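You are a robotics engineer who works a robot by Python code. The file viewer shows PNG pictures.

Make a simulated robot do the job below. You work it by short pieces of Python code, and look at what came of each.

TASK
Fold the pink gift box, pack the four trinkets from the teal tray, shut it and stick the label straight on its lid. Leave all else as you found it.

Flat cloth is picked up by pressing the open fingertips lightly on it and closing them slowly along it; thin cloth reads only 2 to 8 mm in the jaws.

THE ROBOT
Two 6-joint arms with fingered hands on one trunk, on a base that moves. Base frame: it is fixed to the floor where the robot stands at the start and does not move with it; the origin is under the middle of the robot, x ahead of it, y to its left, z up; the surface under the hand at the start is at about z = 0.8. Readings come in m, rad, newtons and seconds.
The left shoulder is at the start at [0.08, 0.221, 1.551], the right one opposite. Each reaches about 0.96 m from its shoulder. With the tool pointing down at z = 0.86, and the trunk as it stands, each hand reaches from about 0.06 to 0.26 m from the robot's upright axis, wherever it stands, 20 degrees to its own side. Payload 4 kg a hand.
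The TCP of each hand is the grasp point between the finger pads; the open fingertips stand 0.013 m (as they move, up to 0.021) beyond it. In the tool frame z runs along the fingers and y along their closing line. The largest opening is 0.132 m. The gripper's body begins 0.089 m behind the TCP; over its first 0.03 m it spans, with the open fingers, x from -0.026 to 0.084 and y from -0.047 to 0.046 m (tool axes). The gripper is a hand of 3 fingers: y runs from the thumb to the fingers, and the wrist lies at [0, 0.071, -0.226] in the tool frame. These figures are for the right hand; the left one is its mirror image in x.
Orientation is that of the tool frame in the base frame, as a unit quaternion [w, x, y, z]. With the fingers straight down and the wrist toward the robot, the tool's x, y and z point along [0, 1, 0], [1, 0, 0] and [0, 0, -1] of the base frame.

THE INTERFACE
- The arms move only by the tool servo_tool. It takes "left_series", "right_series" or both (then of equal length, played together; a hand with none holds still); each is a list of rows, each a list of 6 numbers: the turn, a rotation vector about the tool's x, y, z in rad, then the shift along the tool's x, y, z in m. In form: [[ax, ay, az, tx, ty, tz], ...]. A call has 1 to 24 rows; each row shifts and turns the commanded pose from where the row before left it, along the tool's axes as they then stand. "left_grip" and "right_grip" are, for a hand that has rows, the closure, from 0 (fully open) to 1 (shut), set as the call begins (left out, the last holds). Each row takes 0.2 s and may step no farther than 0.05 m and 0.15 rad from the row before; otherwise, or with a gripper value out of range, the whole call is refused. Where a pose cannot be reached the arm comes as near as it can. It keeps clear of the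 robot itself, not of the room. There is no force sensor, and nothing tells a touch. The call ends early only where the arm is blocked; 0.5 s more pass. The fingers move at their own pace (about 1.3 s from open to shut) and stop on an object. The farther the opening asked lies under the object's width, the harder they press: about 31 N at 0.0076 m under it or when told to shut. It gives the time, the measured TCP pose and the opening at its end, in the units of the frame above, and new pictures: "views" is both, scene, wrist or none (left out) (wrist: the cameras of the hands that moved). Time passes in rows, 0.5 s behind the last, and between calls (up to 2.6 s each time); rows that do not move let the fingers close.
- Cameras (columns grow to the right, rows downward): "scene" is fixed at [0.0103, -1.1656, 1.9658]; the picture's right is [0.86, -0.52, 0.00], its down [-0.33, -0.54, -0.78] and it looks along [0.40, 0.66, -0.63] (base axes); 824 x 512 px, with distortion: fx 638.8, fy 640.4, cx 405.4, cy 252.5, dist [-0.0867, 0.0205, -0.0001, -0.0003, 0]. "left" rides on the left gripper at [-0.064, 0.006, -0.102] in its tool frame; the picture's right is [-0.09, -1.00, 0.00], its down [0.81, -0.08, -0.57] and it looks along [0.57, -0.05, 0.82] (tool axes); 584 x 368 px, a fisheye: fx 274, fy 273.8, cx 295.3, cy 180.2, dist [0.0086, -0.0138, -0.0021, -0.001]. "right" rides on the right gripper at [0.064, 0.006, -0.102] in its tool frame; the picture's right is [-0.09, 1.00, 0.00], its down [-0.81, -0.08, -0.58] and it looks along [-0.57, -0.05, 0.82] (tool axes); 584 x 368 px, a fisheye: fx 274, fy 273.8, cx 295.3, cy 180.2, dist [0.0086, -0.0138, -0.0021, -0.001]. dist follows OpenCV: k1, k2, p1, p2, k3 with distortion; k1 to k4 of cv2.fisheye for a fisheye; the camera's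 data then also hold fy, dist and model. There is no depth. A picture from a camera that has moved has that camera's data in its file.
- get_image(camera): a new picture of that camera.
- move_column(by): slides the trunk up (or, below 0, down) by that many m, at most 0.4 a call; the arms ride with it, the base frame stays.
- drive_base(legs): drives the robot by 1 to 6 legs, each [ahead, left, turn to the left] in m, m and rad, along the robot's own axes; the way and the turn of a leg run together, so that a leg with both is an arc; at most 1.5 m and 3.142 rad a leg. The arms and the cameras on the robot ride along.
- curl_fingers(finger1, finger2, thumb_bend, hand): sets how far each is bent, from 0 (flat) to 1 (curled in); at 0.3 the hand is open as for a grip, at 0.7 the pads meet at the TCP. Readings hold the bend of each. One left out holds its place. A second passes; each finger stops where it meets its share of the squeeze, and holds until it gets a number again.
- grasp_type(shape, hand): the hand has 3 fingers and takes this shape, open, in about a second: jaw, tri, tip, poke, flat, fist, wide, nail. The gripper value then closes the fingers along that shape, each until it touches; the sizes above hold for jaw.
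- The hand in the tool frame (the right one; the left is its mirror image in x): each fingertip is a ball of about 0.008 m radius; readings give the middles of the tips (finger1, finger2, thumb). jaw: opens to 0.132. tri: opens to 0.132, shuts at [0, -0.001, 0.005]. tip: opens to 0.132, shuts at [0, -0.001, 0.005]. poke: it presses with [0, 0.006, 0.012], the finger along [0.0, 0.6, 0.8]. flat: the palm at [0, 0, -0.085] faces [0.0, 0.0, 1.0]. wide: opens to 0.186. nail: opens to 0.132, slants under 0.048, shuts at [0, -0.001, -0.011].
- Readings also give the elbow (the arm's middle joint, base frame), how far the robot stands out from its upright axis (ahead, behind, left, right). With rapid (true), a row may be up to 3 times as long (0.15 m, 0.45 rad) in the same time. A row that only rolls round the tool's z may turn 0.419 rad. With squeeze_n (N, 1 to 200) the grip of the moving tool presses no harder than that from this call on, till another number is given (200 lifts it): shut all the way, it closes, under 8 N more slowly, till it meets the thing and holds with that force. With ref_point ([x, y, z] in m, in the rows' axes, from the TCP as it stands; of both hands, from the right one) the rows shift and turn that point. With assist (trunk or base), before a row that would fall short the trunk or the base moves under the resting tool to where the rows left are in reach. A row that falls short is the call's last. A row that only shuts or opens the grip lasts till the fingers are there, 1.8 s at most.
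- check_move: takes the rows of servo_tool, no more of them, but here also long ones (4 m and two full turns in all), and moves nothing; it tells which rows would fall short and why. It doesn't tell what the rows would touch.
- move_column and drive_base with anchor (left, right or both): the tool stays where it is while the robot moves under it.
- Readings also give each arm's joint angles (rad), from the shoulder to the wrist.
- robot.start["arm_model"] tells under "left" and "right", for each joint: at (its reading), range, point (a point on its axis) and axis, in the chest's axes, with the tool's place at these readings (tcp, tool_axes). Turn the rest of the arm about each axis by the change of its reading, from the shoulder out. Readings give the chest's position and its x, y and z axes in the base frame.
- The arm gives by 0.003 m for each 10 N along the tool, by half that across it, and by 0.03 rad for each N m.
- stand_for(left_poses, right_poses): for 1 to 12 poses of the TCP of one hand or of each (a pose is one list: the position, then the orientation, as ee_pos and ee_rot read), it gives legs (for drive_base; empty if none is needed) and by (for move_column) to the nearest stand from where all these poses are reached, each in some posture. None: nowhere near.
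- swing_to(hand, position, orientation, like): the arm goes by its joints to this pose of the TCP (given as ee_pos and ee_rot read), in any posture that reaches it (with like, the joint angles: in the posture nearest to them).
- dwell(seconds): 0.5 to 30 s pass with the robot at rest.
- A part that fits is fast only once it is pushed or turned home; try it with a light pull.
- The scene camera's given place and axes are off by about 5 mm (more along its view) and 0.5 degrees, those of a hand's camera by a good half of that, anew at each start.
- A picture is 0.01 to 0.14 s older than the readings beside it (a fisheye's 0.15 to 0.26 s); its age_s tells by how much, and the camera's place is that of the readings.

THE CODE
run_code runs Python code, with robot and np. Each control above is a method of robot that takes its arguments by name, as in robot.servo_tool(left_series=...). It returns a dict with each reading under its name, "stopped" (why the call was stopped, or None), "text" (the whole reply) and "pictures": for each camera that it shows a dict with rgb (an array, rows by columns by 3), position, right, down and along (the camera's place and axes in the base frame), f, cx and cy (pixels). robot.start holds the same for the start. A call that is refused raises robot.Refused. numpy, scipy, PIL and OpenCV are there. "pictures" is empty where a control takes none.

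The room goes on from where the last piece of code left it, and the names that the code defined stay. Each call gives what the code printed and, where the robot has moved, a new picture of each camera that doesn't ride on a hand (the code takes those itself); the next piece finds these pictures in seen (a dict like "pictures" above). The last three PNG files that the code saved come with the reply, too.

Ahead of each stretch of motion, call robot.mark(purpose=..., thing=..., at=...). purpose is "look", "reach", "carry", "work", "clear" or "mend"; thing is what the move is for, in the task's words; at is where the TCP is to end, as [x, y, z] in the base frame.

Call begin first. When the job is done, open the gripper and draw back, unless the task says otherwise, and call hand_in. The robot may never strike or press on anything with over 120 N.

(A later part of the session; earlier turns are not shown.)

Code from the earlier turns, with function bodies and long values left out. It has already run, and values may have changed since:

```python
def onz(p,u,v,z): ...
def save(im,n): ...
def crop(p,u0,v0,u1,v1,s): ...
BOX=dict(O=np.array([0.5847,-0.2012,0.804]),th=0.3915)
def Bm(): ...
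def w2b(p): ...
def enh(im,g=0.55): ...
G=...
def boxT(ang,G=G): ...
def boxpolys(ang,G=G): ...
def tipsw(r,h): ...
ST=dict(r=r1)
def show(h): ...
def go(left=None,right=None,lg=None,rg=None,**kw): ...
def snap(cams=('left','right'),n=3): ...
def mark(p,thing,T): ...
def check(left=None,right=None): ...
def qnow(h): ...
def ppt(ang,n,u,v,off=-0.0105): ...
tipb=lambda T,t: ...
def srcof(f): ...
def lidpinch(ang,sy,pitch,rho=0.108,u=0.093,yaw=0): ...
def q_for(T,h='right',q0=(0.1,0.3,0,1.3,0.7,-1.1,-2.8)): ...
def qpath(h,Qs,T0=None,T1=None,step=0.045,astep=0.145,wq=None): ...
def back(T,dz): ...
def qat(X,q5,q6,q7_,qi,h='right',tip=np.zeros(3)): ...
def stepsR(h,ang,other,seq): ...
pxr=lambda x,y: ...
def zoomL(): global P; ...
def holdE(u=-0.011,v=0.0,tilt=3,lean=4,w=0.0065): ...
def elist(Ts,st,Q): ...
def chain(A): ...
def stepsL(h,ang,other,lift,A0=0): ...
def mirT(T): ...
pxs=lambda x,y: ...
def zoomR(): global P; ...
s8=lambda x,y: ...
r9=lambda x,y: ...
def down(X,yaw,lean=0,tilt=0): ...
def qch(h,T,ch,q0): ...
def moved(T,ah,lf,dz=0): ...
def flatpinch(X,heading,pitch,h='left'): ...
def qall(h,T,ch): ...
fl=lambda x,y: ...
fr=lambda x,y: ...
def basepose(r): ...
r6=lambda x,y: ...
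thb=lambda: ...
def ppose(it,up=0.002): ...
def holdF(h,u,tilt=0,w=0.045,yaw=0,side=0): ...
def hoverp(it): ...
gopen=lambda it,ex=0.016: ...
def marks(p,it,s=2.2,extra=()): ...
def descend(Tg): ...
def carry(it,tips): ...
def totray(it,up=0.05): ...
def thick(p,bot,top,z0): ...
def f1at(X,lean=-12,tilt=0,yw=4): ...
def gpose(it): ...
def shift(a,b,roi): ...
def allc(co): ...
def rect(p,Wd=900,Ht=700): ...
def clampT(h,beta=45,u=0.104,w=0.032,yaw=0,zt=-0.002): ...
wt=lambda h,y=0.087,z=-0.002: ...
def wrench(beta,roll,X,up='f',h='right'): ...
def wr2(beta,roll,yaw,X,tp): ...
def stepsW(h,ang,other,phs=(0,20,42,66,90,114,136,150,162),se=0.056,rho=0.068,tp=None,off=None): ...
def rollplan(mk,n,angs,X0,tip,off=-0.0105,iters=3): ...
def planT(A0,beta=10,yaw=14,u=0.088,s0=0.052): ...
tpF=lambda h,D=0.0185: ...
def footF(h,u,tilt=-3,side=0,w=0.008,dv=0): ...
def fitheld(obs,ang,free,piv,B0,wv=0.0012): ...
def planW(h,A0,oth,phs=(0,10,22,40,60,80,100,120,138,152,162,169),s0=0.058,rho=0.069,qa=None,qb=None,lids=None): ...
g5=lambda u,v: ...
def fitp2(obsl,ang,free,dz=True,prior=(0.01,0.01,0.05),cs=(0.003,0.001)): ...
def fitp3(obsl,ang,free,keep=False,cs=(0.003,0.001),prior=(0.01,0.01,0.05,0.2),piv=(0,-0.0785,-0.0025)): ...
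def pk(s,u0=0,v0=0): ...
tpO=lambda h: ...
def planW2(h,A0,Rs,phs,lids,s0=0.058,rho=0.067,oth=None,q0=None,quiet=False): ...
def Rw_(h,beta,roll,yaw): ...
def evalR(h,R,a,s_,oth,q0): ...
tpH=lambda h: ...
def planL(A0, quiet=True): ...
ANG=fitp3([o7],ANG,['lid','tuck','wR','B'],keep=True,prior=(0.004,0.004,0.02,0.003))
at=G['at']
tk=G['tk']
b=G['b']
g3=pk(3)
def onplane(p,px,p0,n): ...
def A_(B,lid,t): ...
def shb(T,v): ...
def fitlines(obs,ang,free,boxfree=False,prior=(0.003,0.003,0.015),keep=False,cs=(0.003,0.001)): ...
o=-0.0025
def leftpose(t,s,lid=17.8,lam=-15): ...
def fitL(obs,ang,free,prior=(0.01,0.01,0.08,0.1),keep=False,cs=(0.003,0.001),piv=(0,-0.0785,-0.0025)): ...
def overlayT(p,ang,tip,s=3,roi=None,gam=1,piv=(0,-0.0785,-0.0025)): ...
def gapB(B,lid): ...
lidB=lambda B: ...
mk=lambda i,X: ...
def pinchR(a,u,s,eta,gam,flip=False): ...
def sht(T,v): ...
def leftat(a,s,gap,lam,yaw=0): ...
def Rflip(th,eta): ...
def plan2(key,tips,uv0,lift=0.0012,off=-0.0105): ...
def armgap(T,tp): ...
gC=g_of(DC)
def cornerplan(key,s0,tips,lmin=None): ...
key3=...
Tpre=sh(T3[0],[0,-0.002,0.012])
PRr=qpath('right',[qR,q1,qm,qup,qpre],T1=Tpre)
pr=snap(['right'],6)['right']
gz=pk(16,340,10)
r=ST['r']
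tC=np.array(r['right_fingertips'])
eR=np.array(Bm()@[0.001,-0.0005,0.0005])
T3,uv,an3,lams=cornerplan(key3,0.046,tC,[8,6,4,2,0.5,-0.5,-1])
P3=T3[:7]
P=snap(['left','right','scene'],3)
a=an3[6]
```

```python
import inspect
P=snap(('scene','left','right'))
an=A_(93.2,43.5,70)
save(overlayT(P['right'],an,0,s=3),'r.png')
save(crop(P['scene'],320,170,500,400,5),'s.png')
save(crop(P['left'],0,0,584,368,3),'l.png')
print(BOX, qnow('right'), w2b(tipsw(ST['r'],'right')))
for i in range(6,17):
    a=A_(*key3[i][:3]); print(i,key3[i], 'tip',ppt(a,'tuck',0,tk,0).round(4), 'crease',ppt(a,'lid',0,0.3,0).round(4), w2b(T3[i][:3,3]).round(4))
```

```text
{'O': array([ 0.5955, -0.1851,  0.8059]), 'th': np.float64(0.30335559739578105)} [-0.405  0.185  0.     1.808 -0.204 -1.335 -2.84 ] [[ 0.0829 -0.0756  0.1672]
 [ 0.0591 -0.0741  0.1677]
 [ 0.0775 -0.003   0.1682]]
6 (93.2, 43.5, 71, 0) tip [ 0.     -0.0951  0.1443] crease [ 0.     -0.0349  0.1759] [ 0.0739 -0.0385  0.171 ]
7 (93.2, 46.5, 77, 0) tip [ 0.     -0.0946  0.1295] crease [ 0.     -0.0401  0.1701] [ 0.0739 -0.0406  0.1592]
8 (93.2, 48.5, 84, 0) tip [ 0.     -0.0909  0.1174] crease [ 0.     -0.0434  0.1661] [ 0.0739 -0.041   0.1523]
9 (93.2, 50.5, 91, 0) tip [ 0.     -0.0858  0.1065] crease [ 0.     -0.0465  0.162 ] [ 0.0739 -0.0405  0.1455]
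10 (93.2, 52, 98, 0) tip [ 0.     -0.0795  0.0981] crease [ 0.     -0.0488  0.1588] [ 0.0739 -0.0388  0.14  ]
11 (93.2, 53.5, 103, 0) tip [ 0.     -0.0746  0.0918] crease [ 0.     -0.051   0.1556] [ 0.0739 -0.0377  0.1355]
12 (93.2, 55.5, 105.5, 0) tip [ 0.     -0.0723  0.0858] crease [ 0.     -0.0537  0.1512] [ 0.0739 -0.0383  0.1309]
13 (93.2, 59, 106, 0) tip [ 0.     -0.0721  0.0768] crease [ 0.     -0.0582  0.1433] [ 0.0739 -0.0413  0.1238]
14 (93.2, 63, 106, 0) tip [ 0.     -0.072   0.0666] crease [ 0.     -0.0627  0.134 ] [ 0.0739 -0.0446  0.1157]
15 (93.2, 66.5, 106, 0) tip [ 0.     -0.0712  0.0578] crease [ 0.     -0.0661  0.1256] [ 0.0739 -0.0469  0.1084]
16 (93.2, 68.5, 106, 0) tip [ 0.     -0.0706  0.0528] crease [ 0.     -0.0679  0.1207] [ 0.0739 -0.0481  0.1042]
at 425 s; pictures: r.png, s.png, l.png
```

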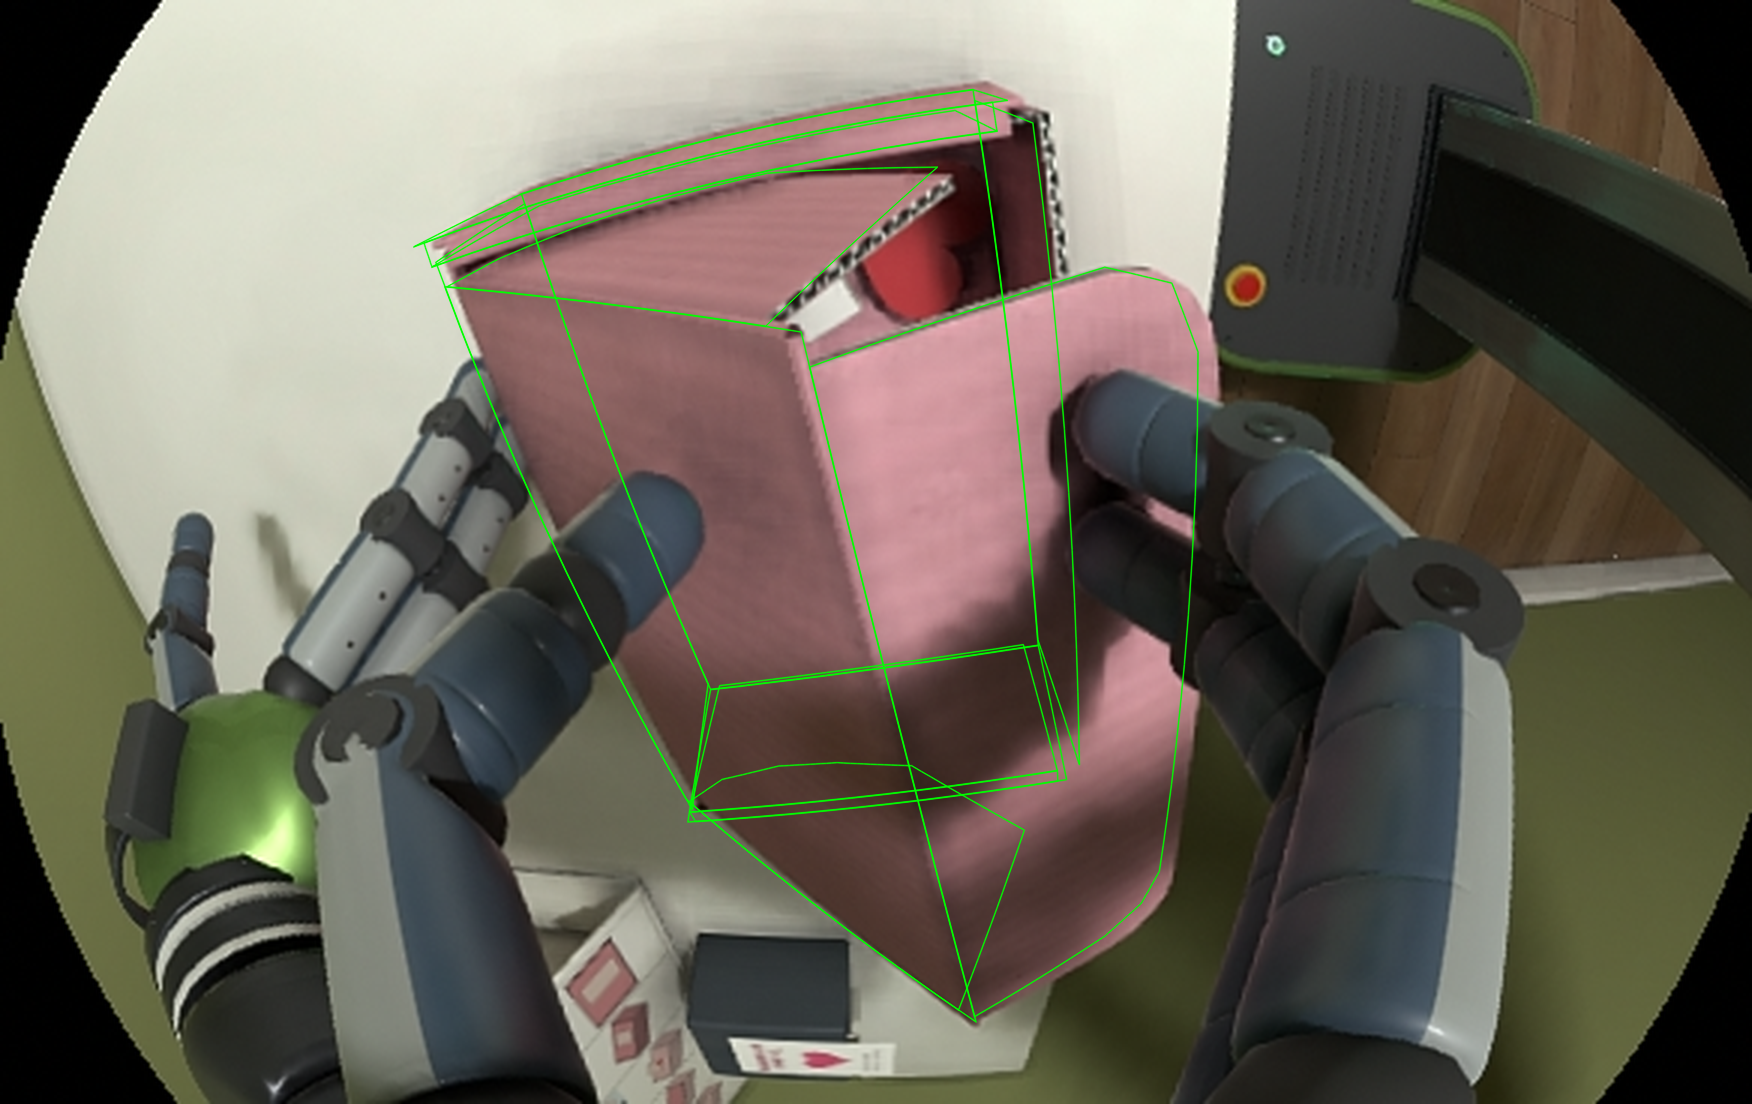

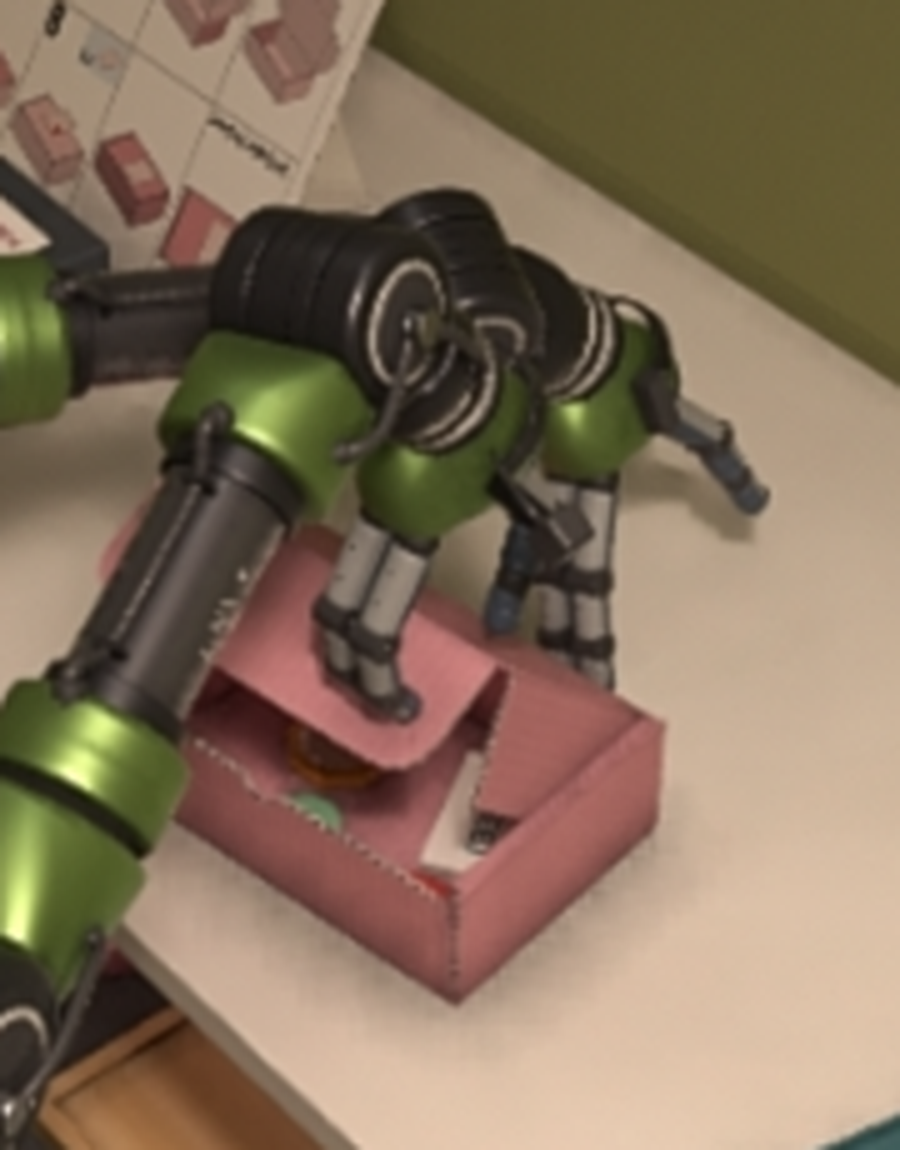

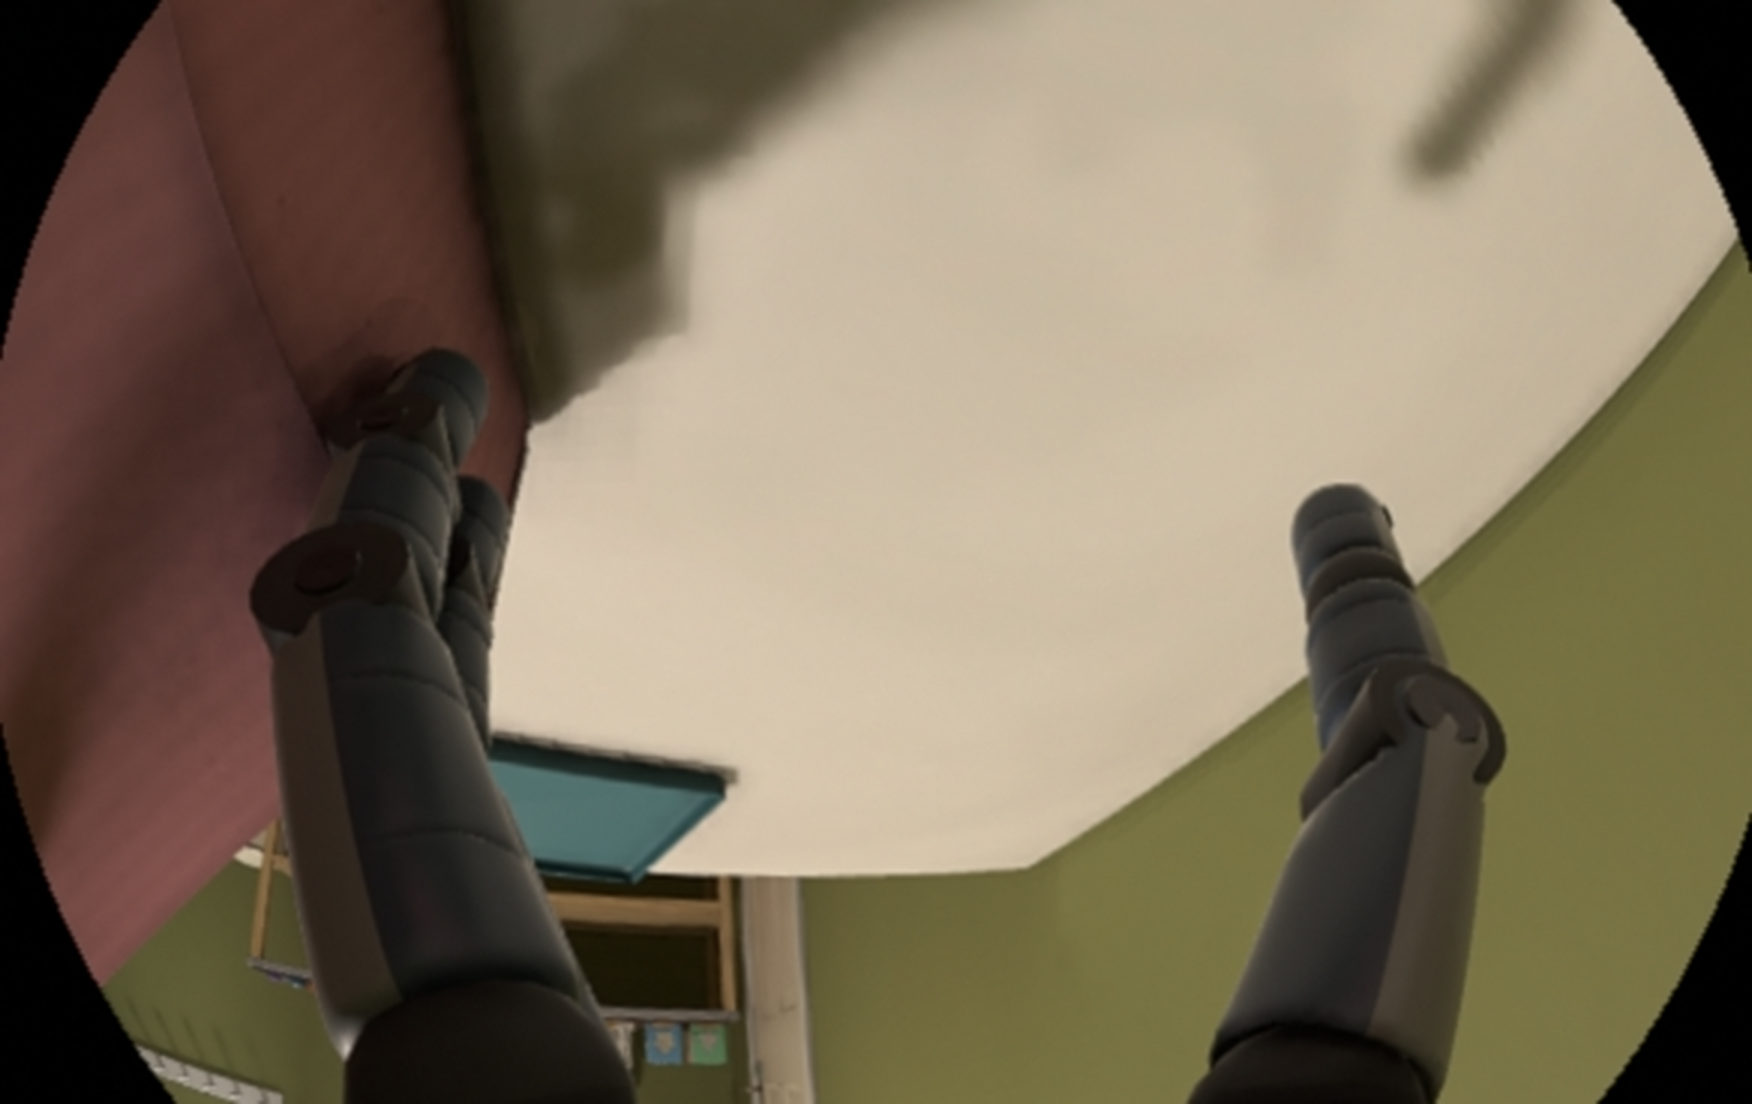

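```python
mark('work','pink gift box lid and tuck',T3[16])
go(right=T3[7:13])
P=snap(('scene','right'))
an=A_(*key3[12][:3])
save(overlayT(P['right'],an,0,s=3),'r.png')
save(overlayT(P['scene'],an,0,s=8,roi=(320,250,470,400)),'s.png')
save(crop(P['scene'],320,250,470,400,8),'s2.png')
print(qnow('right'), w2b(tipsw(ST['r'],'right')))
```

```text
right t 426.6 tcp [ 0.0715 -0.039   0.1315] err mm [-2.4 -0.7  0.6] deg [-0.3  0.4 -0.1] gap 0.0555 q [-0.43  0.07  1.79 -0.28 -1.07 -2.76] 
   tips tool [[12.4, 36.3, 6.1], [-11.9, 36.2, 5.0], [0.4, -36.2, 3.4]] box [[80.5, -75.2, 120.5], [56.3, -73.1, 122.0], [75.1, -2.9, 132.9]]
[-0.428  0.068  0.     1.792 -0.276 -1.072 -2.758] [[ 0.0805 -0.0752  0.1205]
 [ 0.0563 -0.0731  0.122 ]
 [ 0.0751 -0.0029  0.1329]]
at 427 s; pictures: scene, r.png, s.png, s2.png
```

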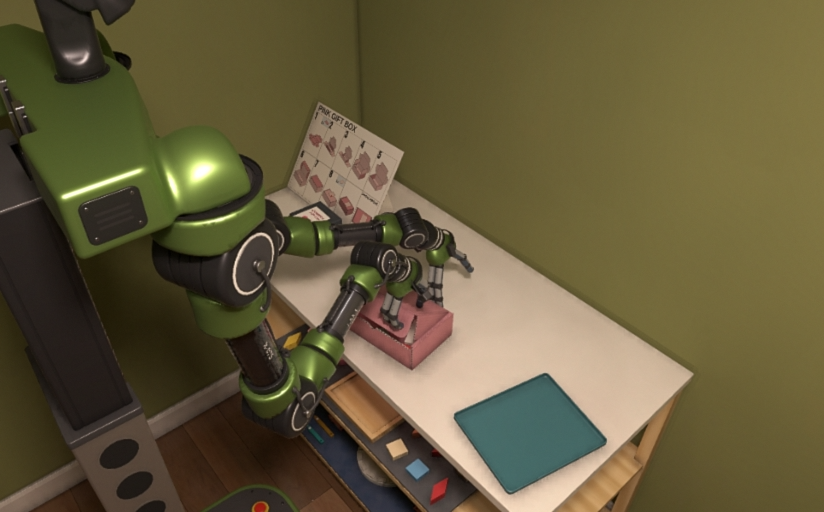

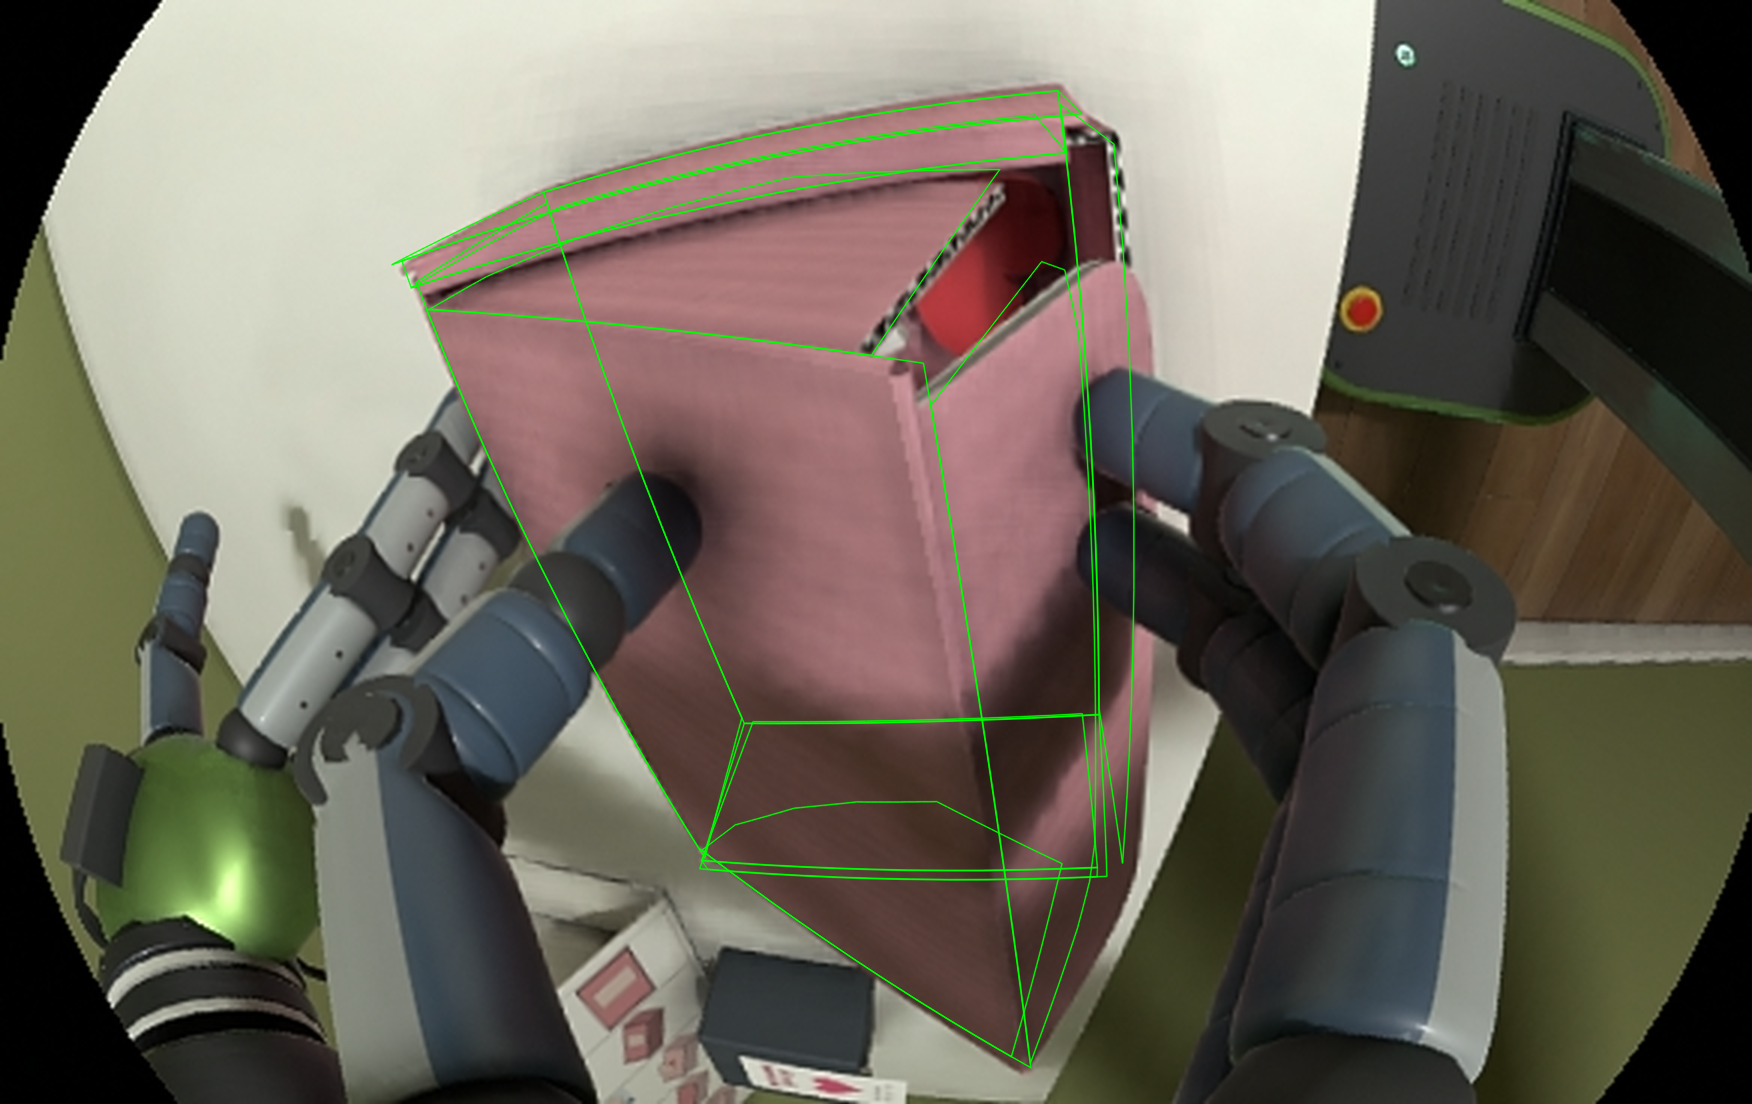

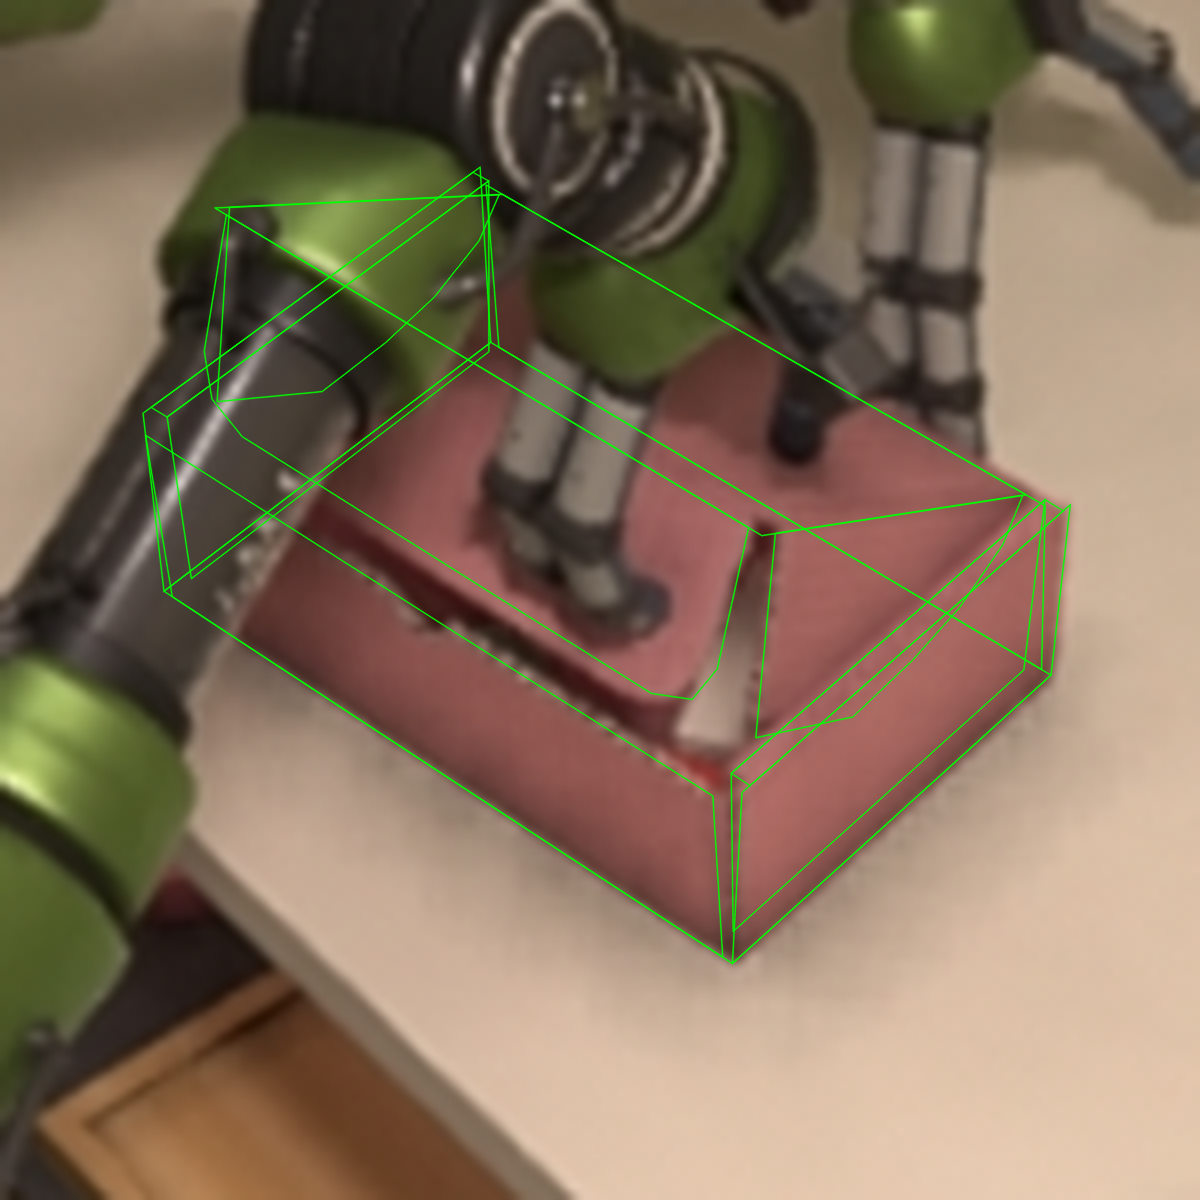

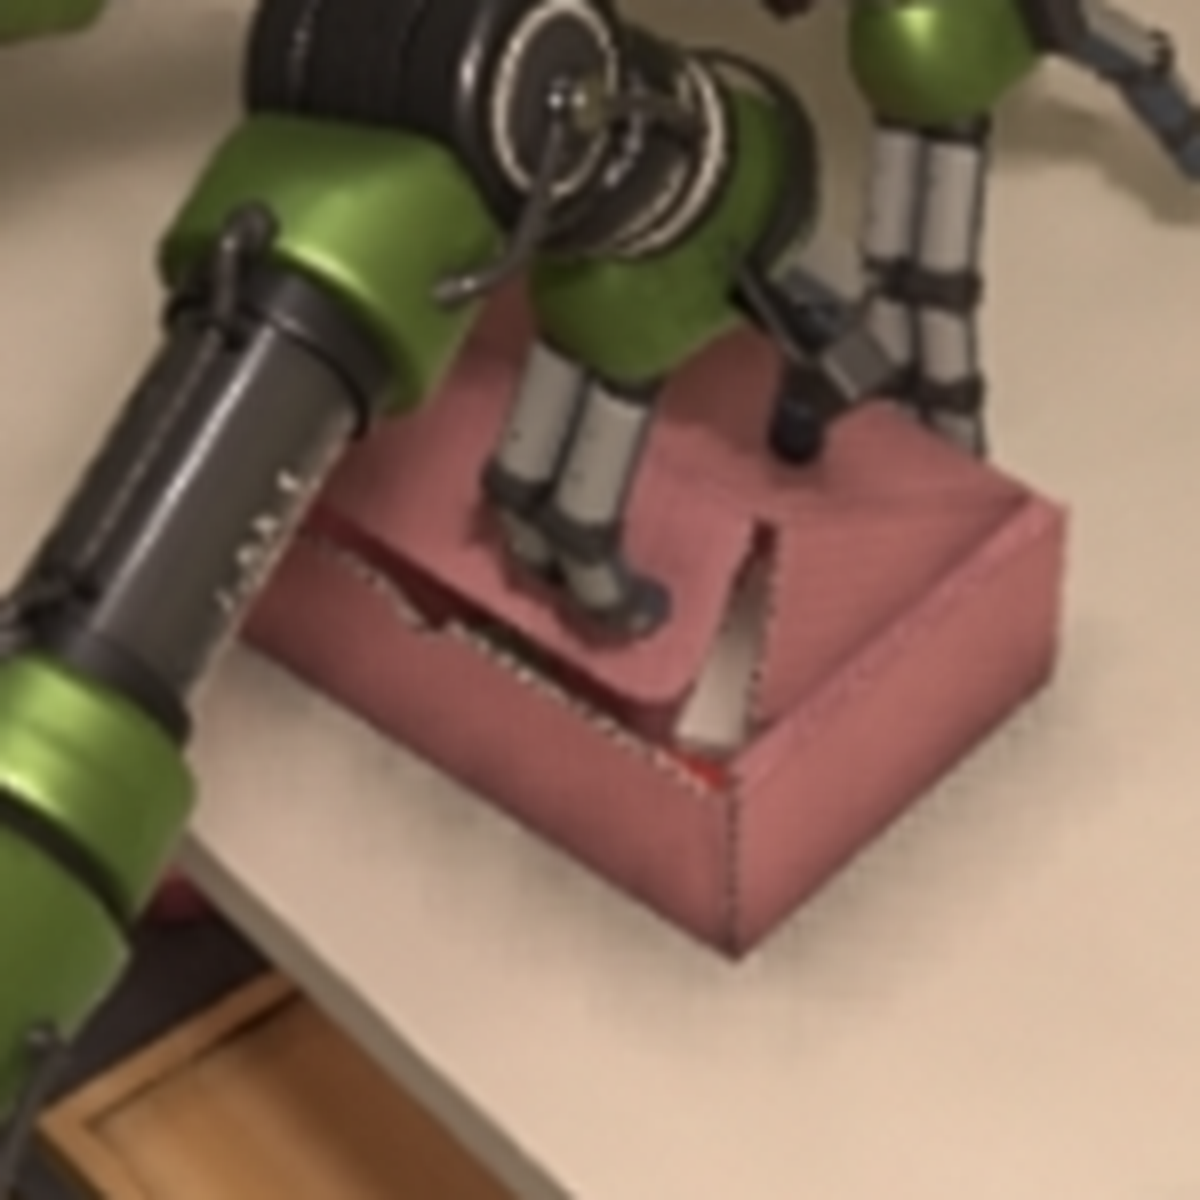

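```python
save(crop(P['right'],270,15,410,185,9),'r.png')
save(enh(crop(P['right'],290,180,420,368,8),0.7),'r2.png')
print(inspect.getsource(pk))
print(G)
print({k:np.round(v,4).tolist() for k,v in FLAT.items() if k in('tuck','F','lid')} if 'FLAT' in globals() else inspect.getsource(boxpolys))
```

```text
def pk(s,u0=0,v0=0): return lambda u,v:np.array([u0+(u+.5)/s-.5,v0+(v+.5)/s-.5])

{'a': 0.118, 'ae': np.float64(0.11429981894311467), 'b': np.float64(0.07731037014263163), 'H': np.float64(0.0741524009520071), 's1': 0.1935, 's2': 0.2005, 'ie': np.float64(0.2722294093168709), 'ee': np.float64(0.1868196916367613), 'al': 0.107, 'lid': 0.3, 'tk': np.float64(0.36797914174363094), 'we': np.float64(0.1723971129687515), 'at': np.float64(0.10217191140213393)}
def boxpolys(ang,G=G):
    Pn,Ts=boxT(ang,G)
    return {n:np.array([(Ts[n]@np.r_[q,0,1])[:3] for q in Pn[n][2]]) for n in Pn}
at 427 s; pictures: r.png, r2.png
```

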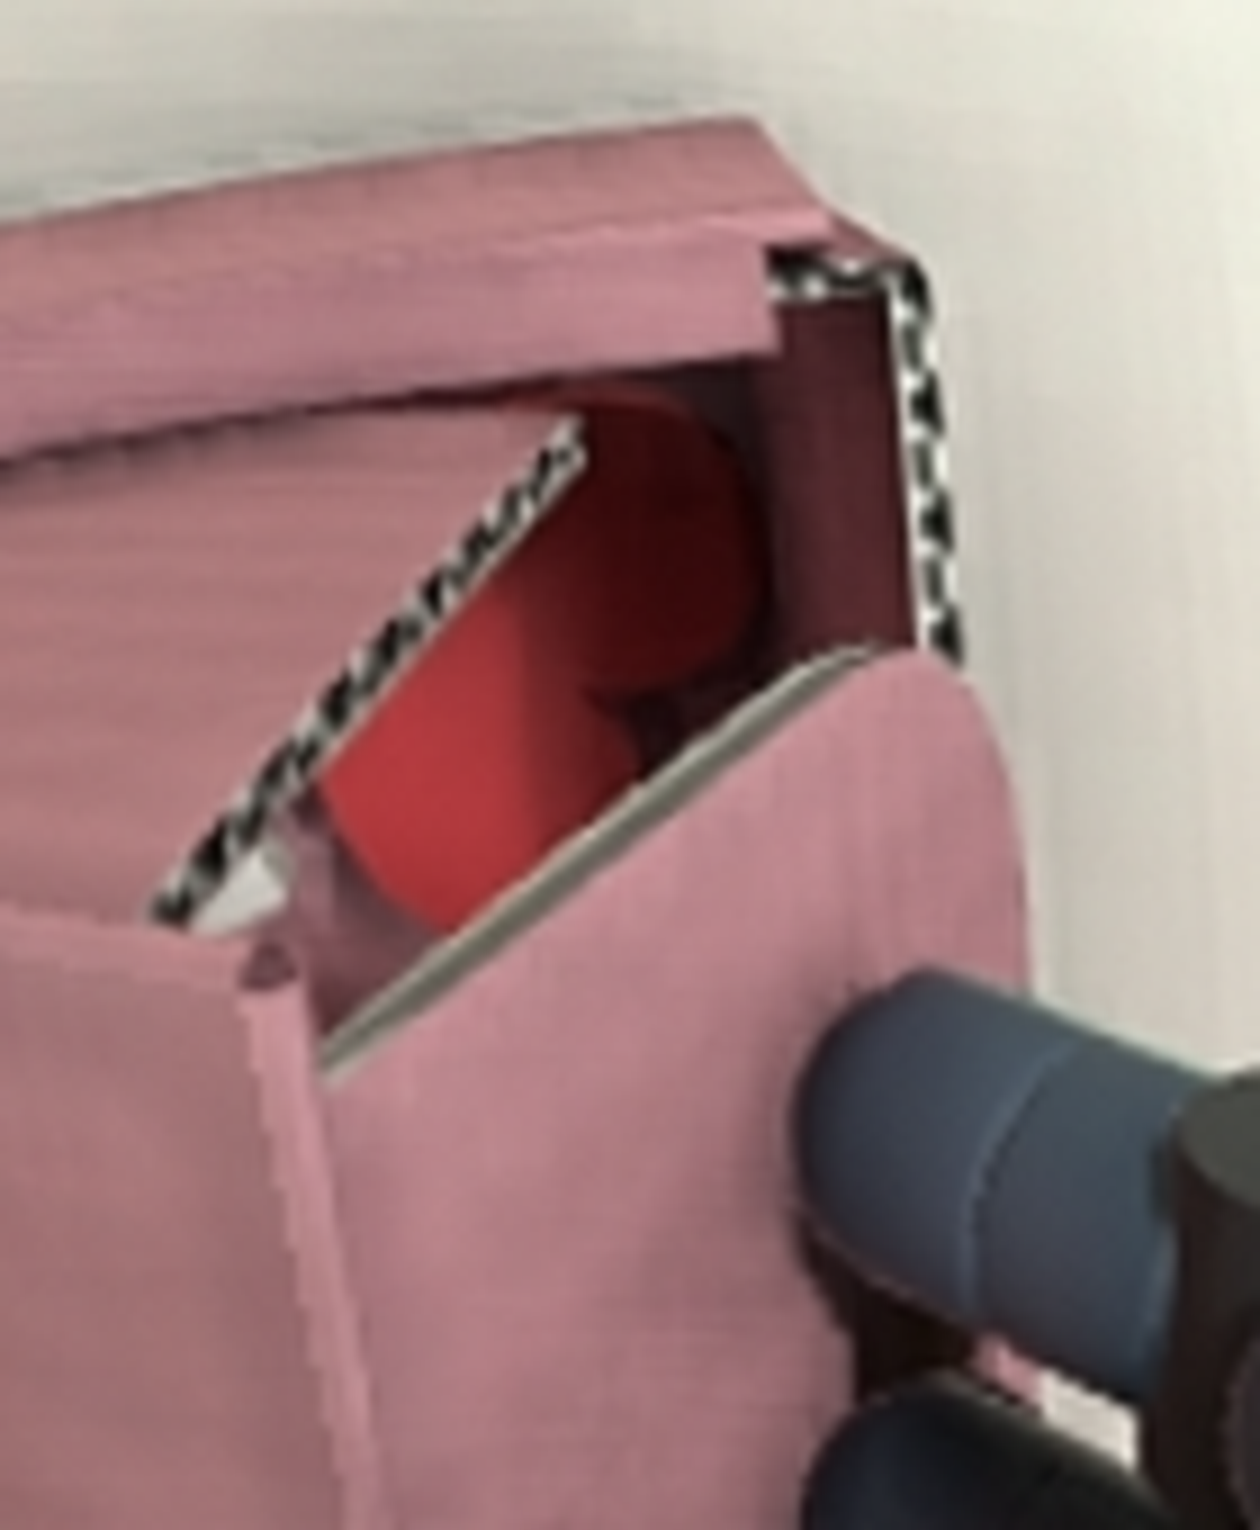

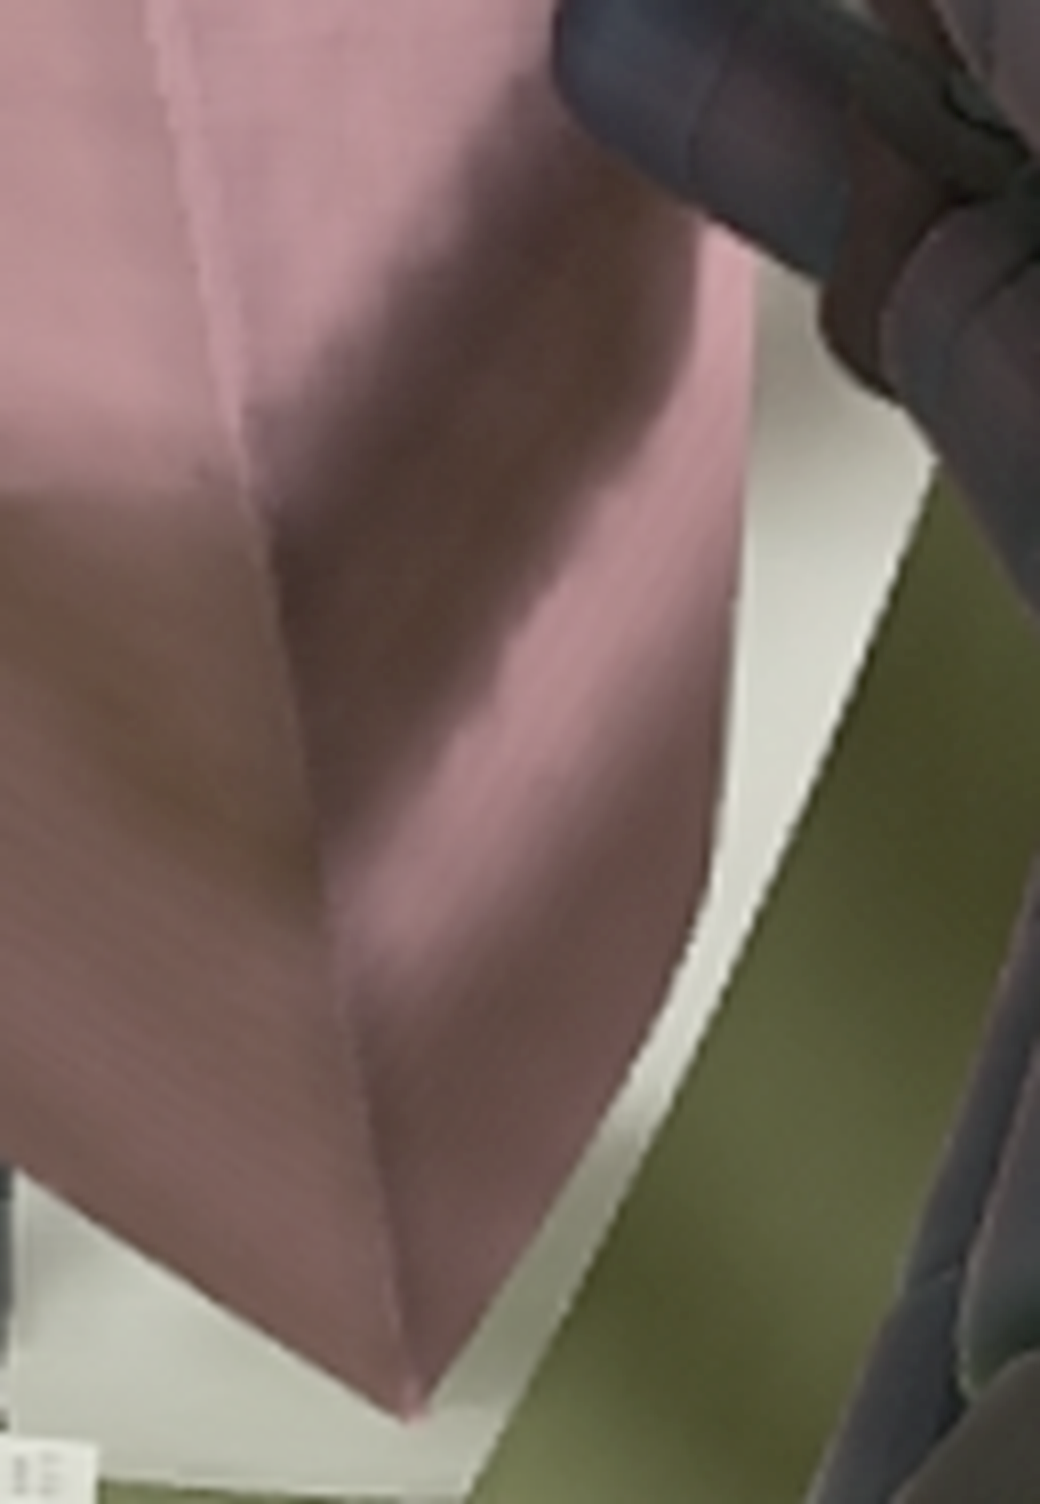

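```python
Pn_,_=boxT(an)
for n in ('F','B','lid','tuck'): print(n,np.round(Pn_[n][2],4).tolist())
h9=pk(9,270,15);h8=pk(8,290,180);s8=pk(8,320,250)
pr=P['right'];ps=P['scene'];al=G['al'];H=G['H'];ae=G['ae'];vF=-(b+H);vL=b+H
obs=[(pr,'tuck',(at,.3,o),(at,tk,o),h9(335,1085)),(pr,'tuck',(at,.3,o),(at,tk,o),h9(780,725)),
(pr,'tuck',(at,tk,o),(-at,tk,o),h9(1030,950)),(pr,'tuck',(at,tk,o),(-at,tk,o),h8(755,260)),(pr,'tuck',(at,tk,o),(-at,tk,o),h8(716,820)),
(pr,'F',(ae,vF,o),(-ae,vF,o),h9(932,310)),(pr,'F',(ae,vF,o),(-ae,vF,o),h9(962,640)),
(pr,'F',(ae,vF,0),(-ae,vF,0),h9(887,310)),(pr,'F',(ae,vF,0),(-ae,vF,0),h9(915,640)),
(pr,'lid',(al,.3,o),None,h9(245,990)),(pr,'lid',(-al,.3,o),None,h8(405,1422)),
(pr,'lid',(al,vL,o),(-al,vL,o),g3(427,310)),(pr,'lid',(al,vL,o),(-al,vL,o),g3(590,660)),(pr,'lid',(al,vL,o),(-al,vL,o),g3(698,845)),
(ps,'tuck',(at,tk,o),(-at,tk,o),s8(335,512)),(ps,'tuck',(at,tk,o),(-at,tk,o),s8(620,695)),
(ps,'F',(ae,vF,o/2),(-ae,vF,o/2),s8(335,552)),(ps,'F',(ae,vF,o/2),(-ae,vF,o/2),s8(690,785)),
(ps,'F',(ae,-b,o),(-ae,-b,o),s8(250,643)),(ps,'F',(ae,-b,o),(-ae,-b,o),s8(700,940)),
]
a1=fitL(obs,an,['B','lid','tuck','F'],keep=False)
def rep(a):
    print('tip outer',ppt(a,'tuck',0,tk,o).round(4),'F top inner',ppt(a,'F',0,vF,0).round(4),'outer',ppt(a,'F',0,vF,o).round(4),'crease',ppt(a,'lid',0,.3,0).round(4))
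rep(a1)
X=w2b(tipsw(ST['r'],'right'));Tn=boxT(a1)[1]
print((np.c_[X,np.ones(3)]@np.linalg.inv(Tn['tuck']).T)[:,:3].round(4),(np.c_[X,np.ones(3)]@np.linalg.inv(Tn['lid']).T)[:,:3].round(4))
```

```text
F [[-0.1143, -0.0773], [0.1143, -0.0773], [0.1143, -0.1515], [-0.1143, -0.1515]]
B [[-0.1143, 0.0773], [0.1143, 0.0773], [0.1143, 0.1515], [-0.1143, 0.1515]]
lid [[-0.107, 0.1515], [0.107, 0.1515], [0.107, 0.3], [-0.107, 0.3]]
tuck [[-0.1022, 0.3], [0.1022, 0.3], [0.1022, 0.348], [0.0962, 0.362], [0.0822, 0.368], [-0.0822, 0.368], [-0.0962, 0.362], [-0.1022, 0.348]]
O [ 0.5963 -0.1853  0.8059] moved [0.4 0.7 0. ] th 17.53 tip -1.1 {'B': 95.2, 'lid': 53.2, 'tuck': 95.8, 'F': 85.0} res [-1.8 -0.5 -0.2 -0.2  0.1 -0.2 -0.4  0.3  0.5  2.   0.1 -0.1 -0.   0.   0.5  0.  -0.2 -1.1  0.5  0.2]
left tuck [[0.0488, 0.0247, 0.1675], [0.0716, 0.0193, 0.1639], [0.0532, -0.0622, 0.2884]]
left lid [[0.0488, -0.1692, 0.0076], [0.0716, -0.165, 0.0026], [0.0532, -0.2806, -0.091]]
right wR [[-0.0293, 0.3029, 0.0302], [-0.0338, 0.3019, 0.0541], [-0.0791, 0.2488, 0.0313]]
tip outer [ 0.     -0.0877  0.0917] F top inner [ 0.     -0.0837  0.0739] outer [ 0.     -0.0862  0.0737] crease [ 0.     -0.0558  0.1518]
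[[ 0.0805  0.3366 -0.0037]
 [ 0.0563  0.3343 -0.0025]
 [ 0.0751  0.2939  0.0559]] [[ 0.0805  0.3     0.0368]
 [ 0.0563  0.2991  0.0344]
 [ 0.0751  0.245  -0.0117]]
at 427 s; pictures: none, as the robot has not moved
```

```python
from scipy.optimize import minimize_scalar
key4=[(93.2,55.5,105.5,0),(93.2,56.3,109.5,0),(93.2,57.5,113.5,0),(93.2,60.5,114,0),(93.2,63.5,114,0),(93.2,66,114,0),(93.2,68,113.5,0)]
for s0 in (0.034,0.035,0.036,0.037):
    T4,uv4,an4,l4=cornerplan(key4,s0,tC)
    print(s0,(w2b(T4[0][:3,3])-w2b(T3[12][:3,3])).round(4),round(l4[0],2))
```

```text
0.034 [ 0.001  -0.0006  0.0004] 8.17
0.035 [ 0.001  -0.0011  0.0001] 9.19
0.036 [ 0.001  -0.0015 -0.0003] 10.23
0.037 [ 0.001  -0.002  -0.0006] 11.29
at 427 s; pictures: none, as the robot has not moved
```

```python
T4,uv4,an4,l4=cornerplan(key4,0.0338,tC)
dl=T3[12][:3,3]-T4[0][:3,3]
for T in T4: T[:3,3]+=dl
print(uv4.round(4),{k:round(v,1) for k,v in l4.items()})
for T in T4: print(w2b(T[:3,3]).round(4), tipb(T,tC).round(4).tolist() if False else '')
print(check(right=T4[1:]))
go(right=T4[1:3])
P=snap(('scene','right'))
an=A_(95,55.3,104)
save(overlayT(P['right'],an,0,s=3),'r.png')
save(crop(P['right'],270,15,410,185,9),'r2.png')
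save(crop(P['scene'],320,250,470,400,8),'s2.png')
```

```text
[[0.072  0.3338]
 [0.072  0.3332]
 [0.072  0.3325]
 [0.072  0.3324]
 [0.072  0.3324]
 [0.072  0.3324]
 [0.072  0.3325]] {0: 8.0, 1: 8.1, 2: 8.5, 3: 11.4, 4: 14.4, 5: 16.9, 6: 19.0}
[ 0.0739 -0.0383  0.1309] 
[ 0.0739 -0.0368  0.1283] 
[ 0.0739 -0.0355  0.1251] 
[ 0.0739 -0.0377  0.1193] 
[ 0.0739 -0.04    0.1134] 
[ 0.0739 -0.0416  0.1084] 
[ 0.0739 -0.043   0.1044] 
every row is in reach
right fingertips at the last pose, as now bent (base frame): [[0.548, -0.286, 0.893], [0.542, -0.263, 0.895], [0.612, -0.26, 0.919]]
None
right t 427.5 tcp [ 0.0735 -0.0358  0.1265] err mm [-0.4 -0.3  1.4] deg [-0.3  0.4  0.1] gap 0.0558 q [-0.43  0.07  1.78 -0.28 -1.04 -2.75] 
   tips tool [[12.3, 35.6, 4.5], [-11.9, 36.2, 5.0], [0.4, -36.2, 3.4]] box [[82.7, -71.3, 116.8], [58.5, -69.8, 116.7], [77.0, 0.3, 128.2]]
at 427 s; pictures: scene, r.png, r2.png, s2.png
```

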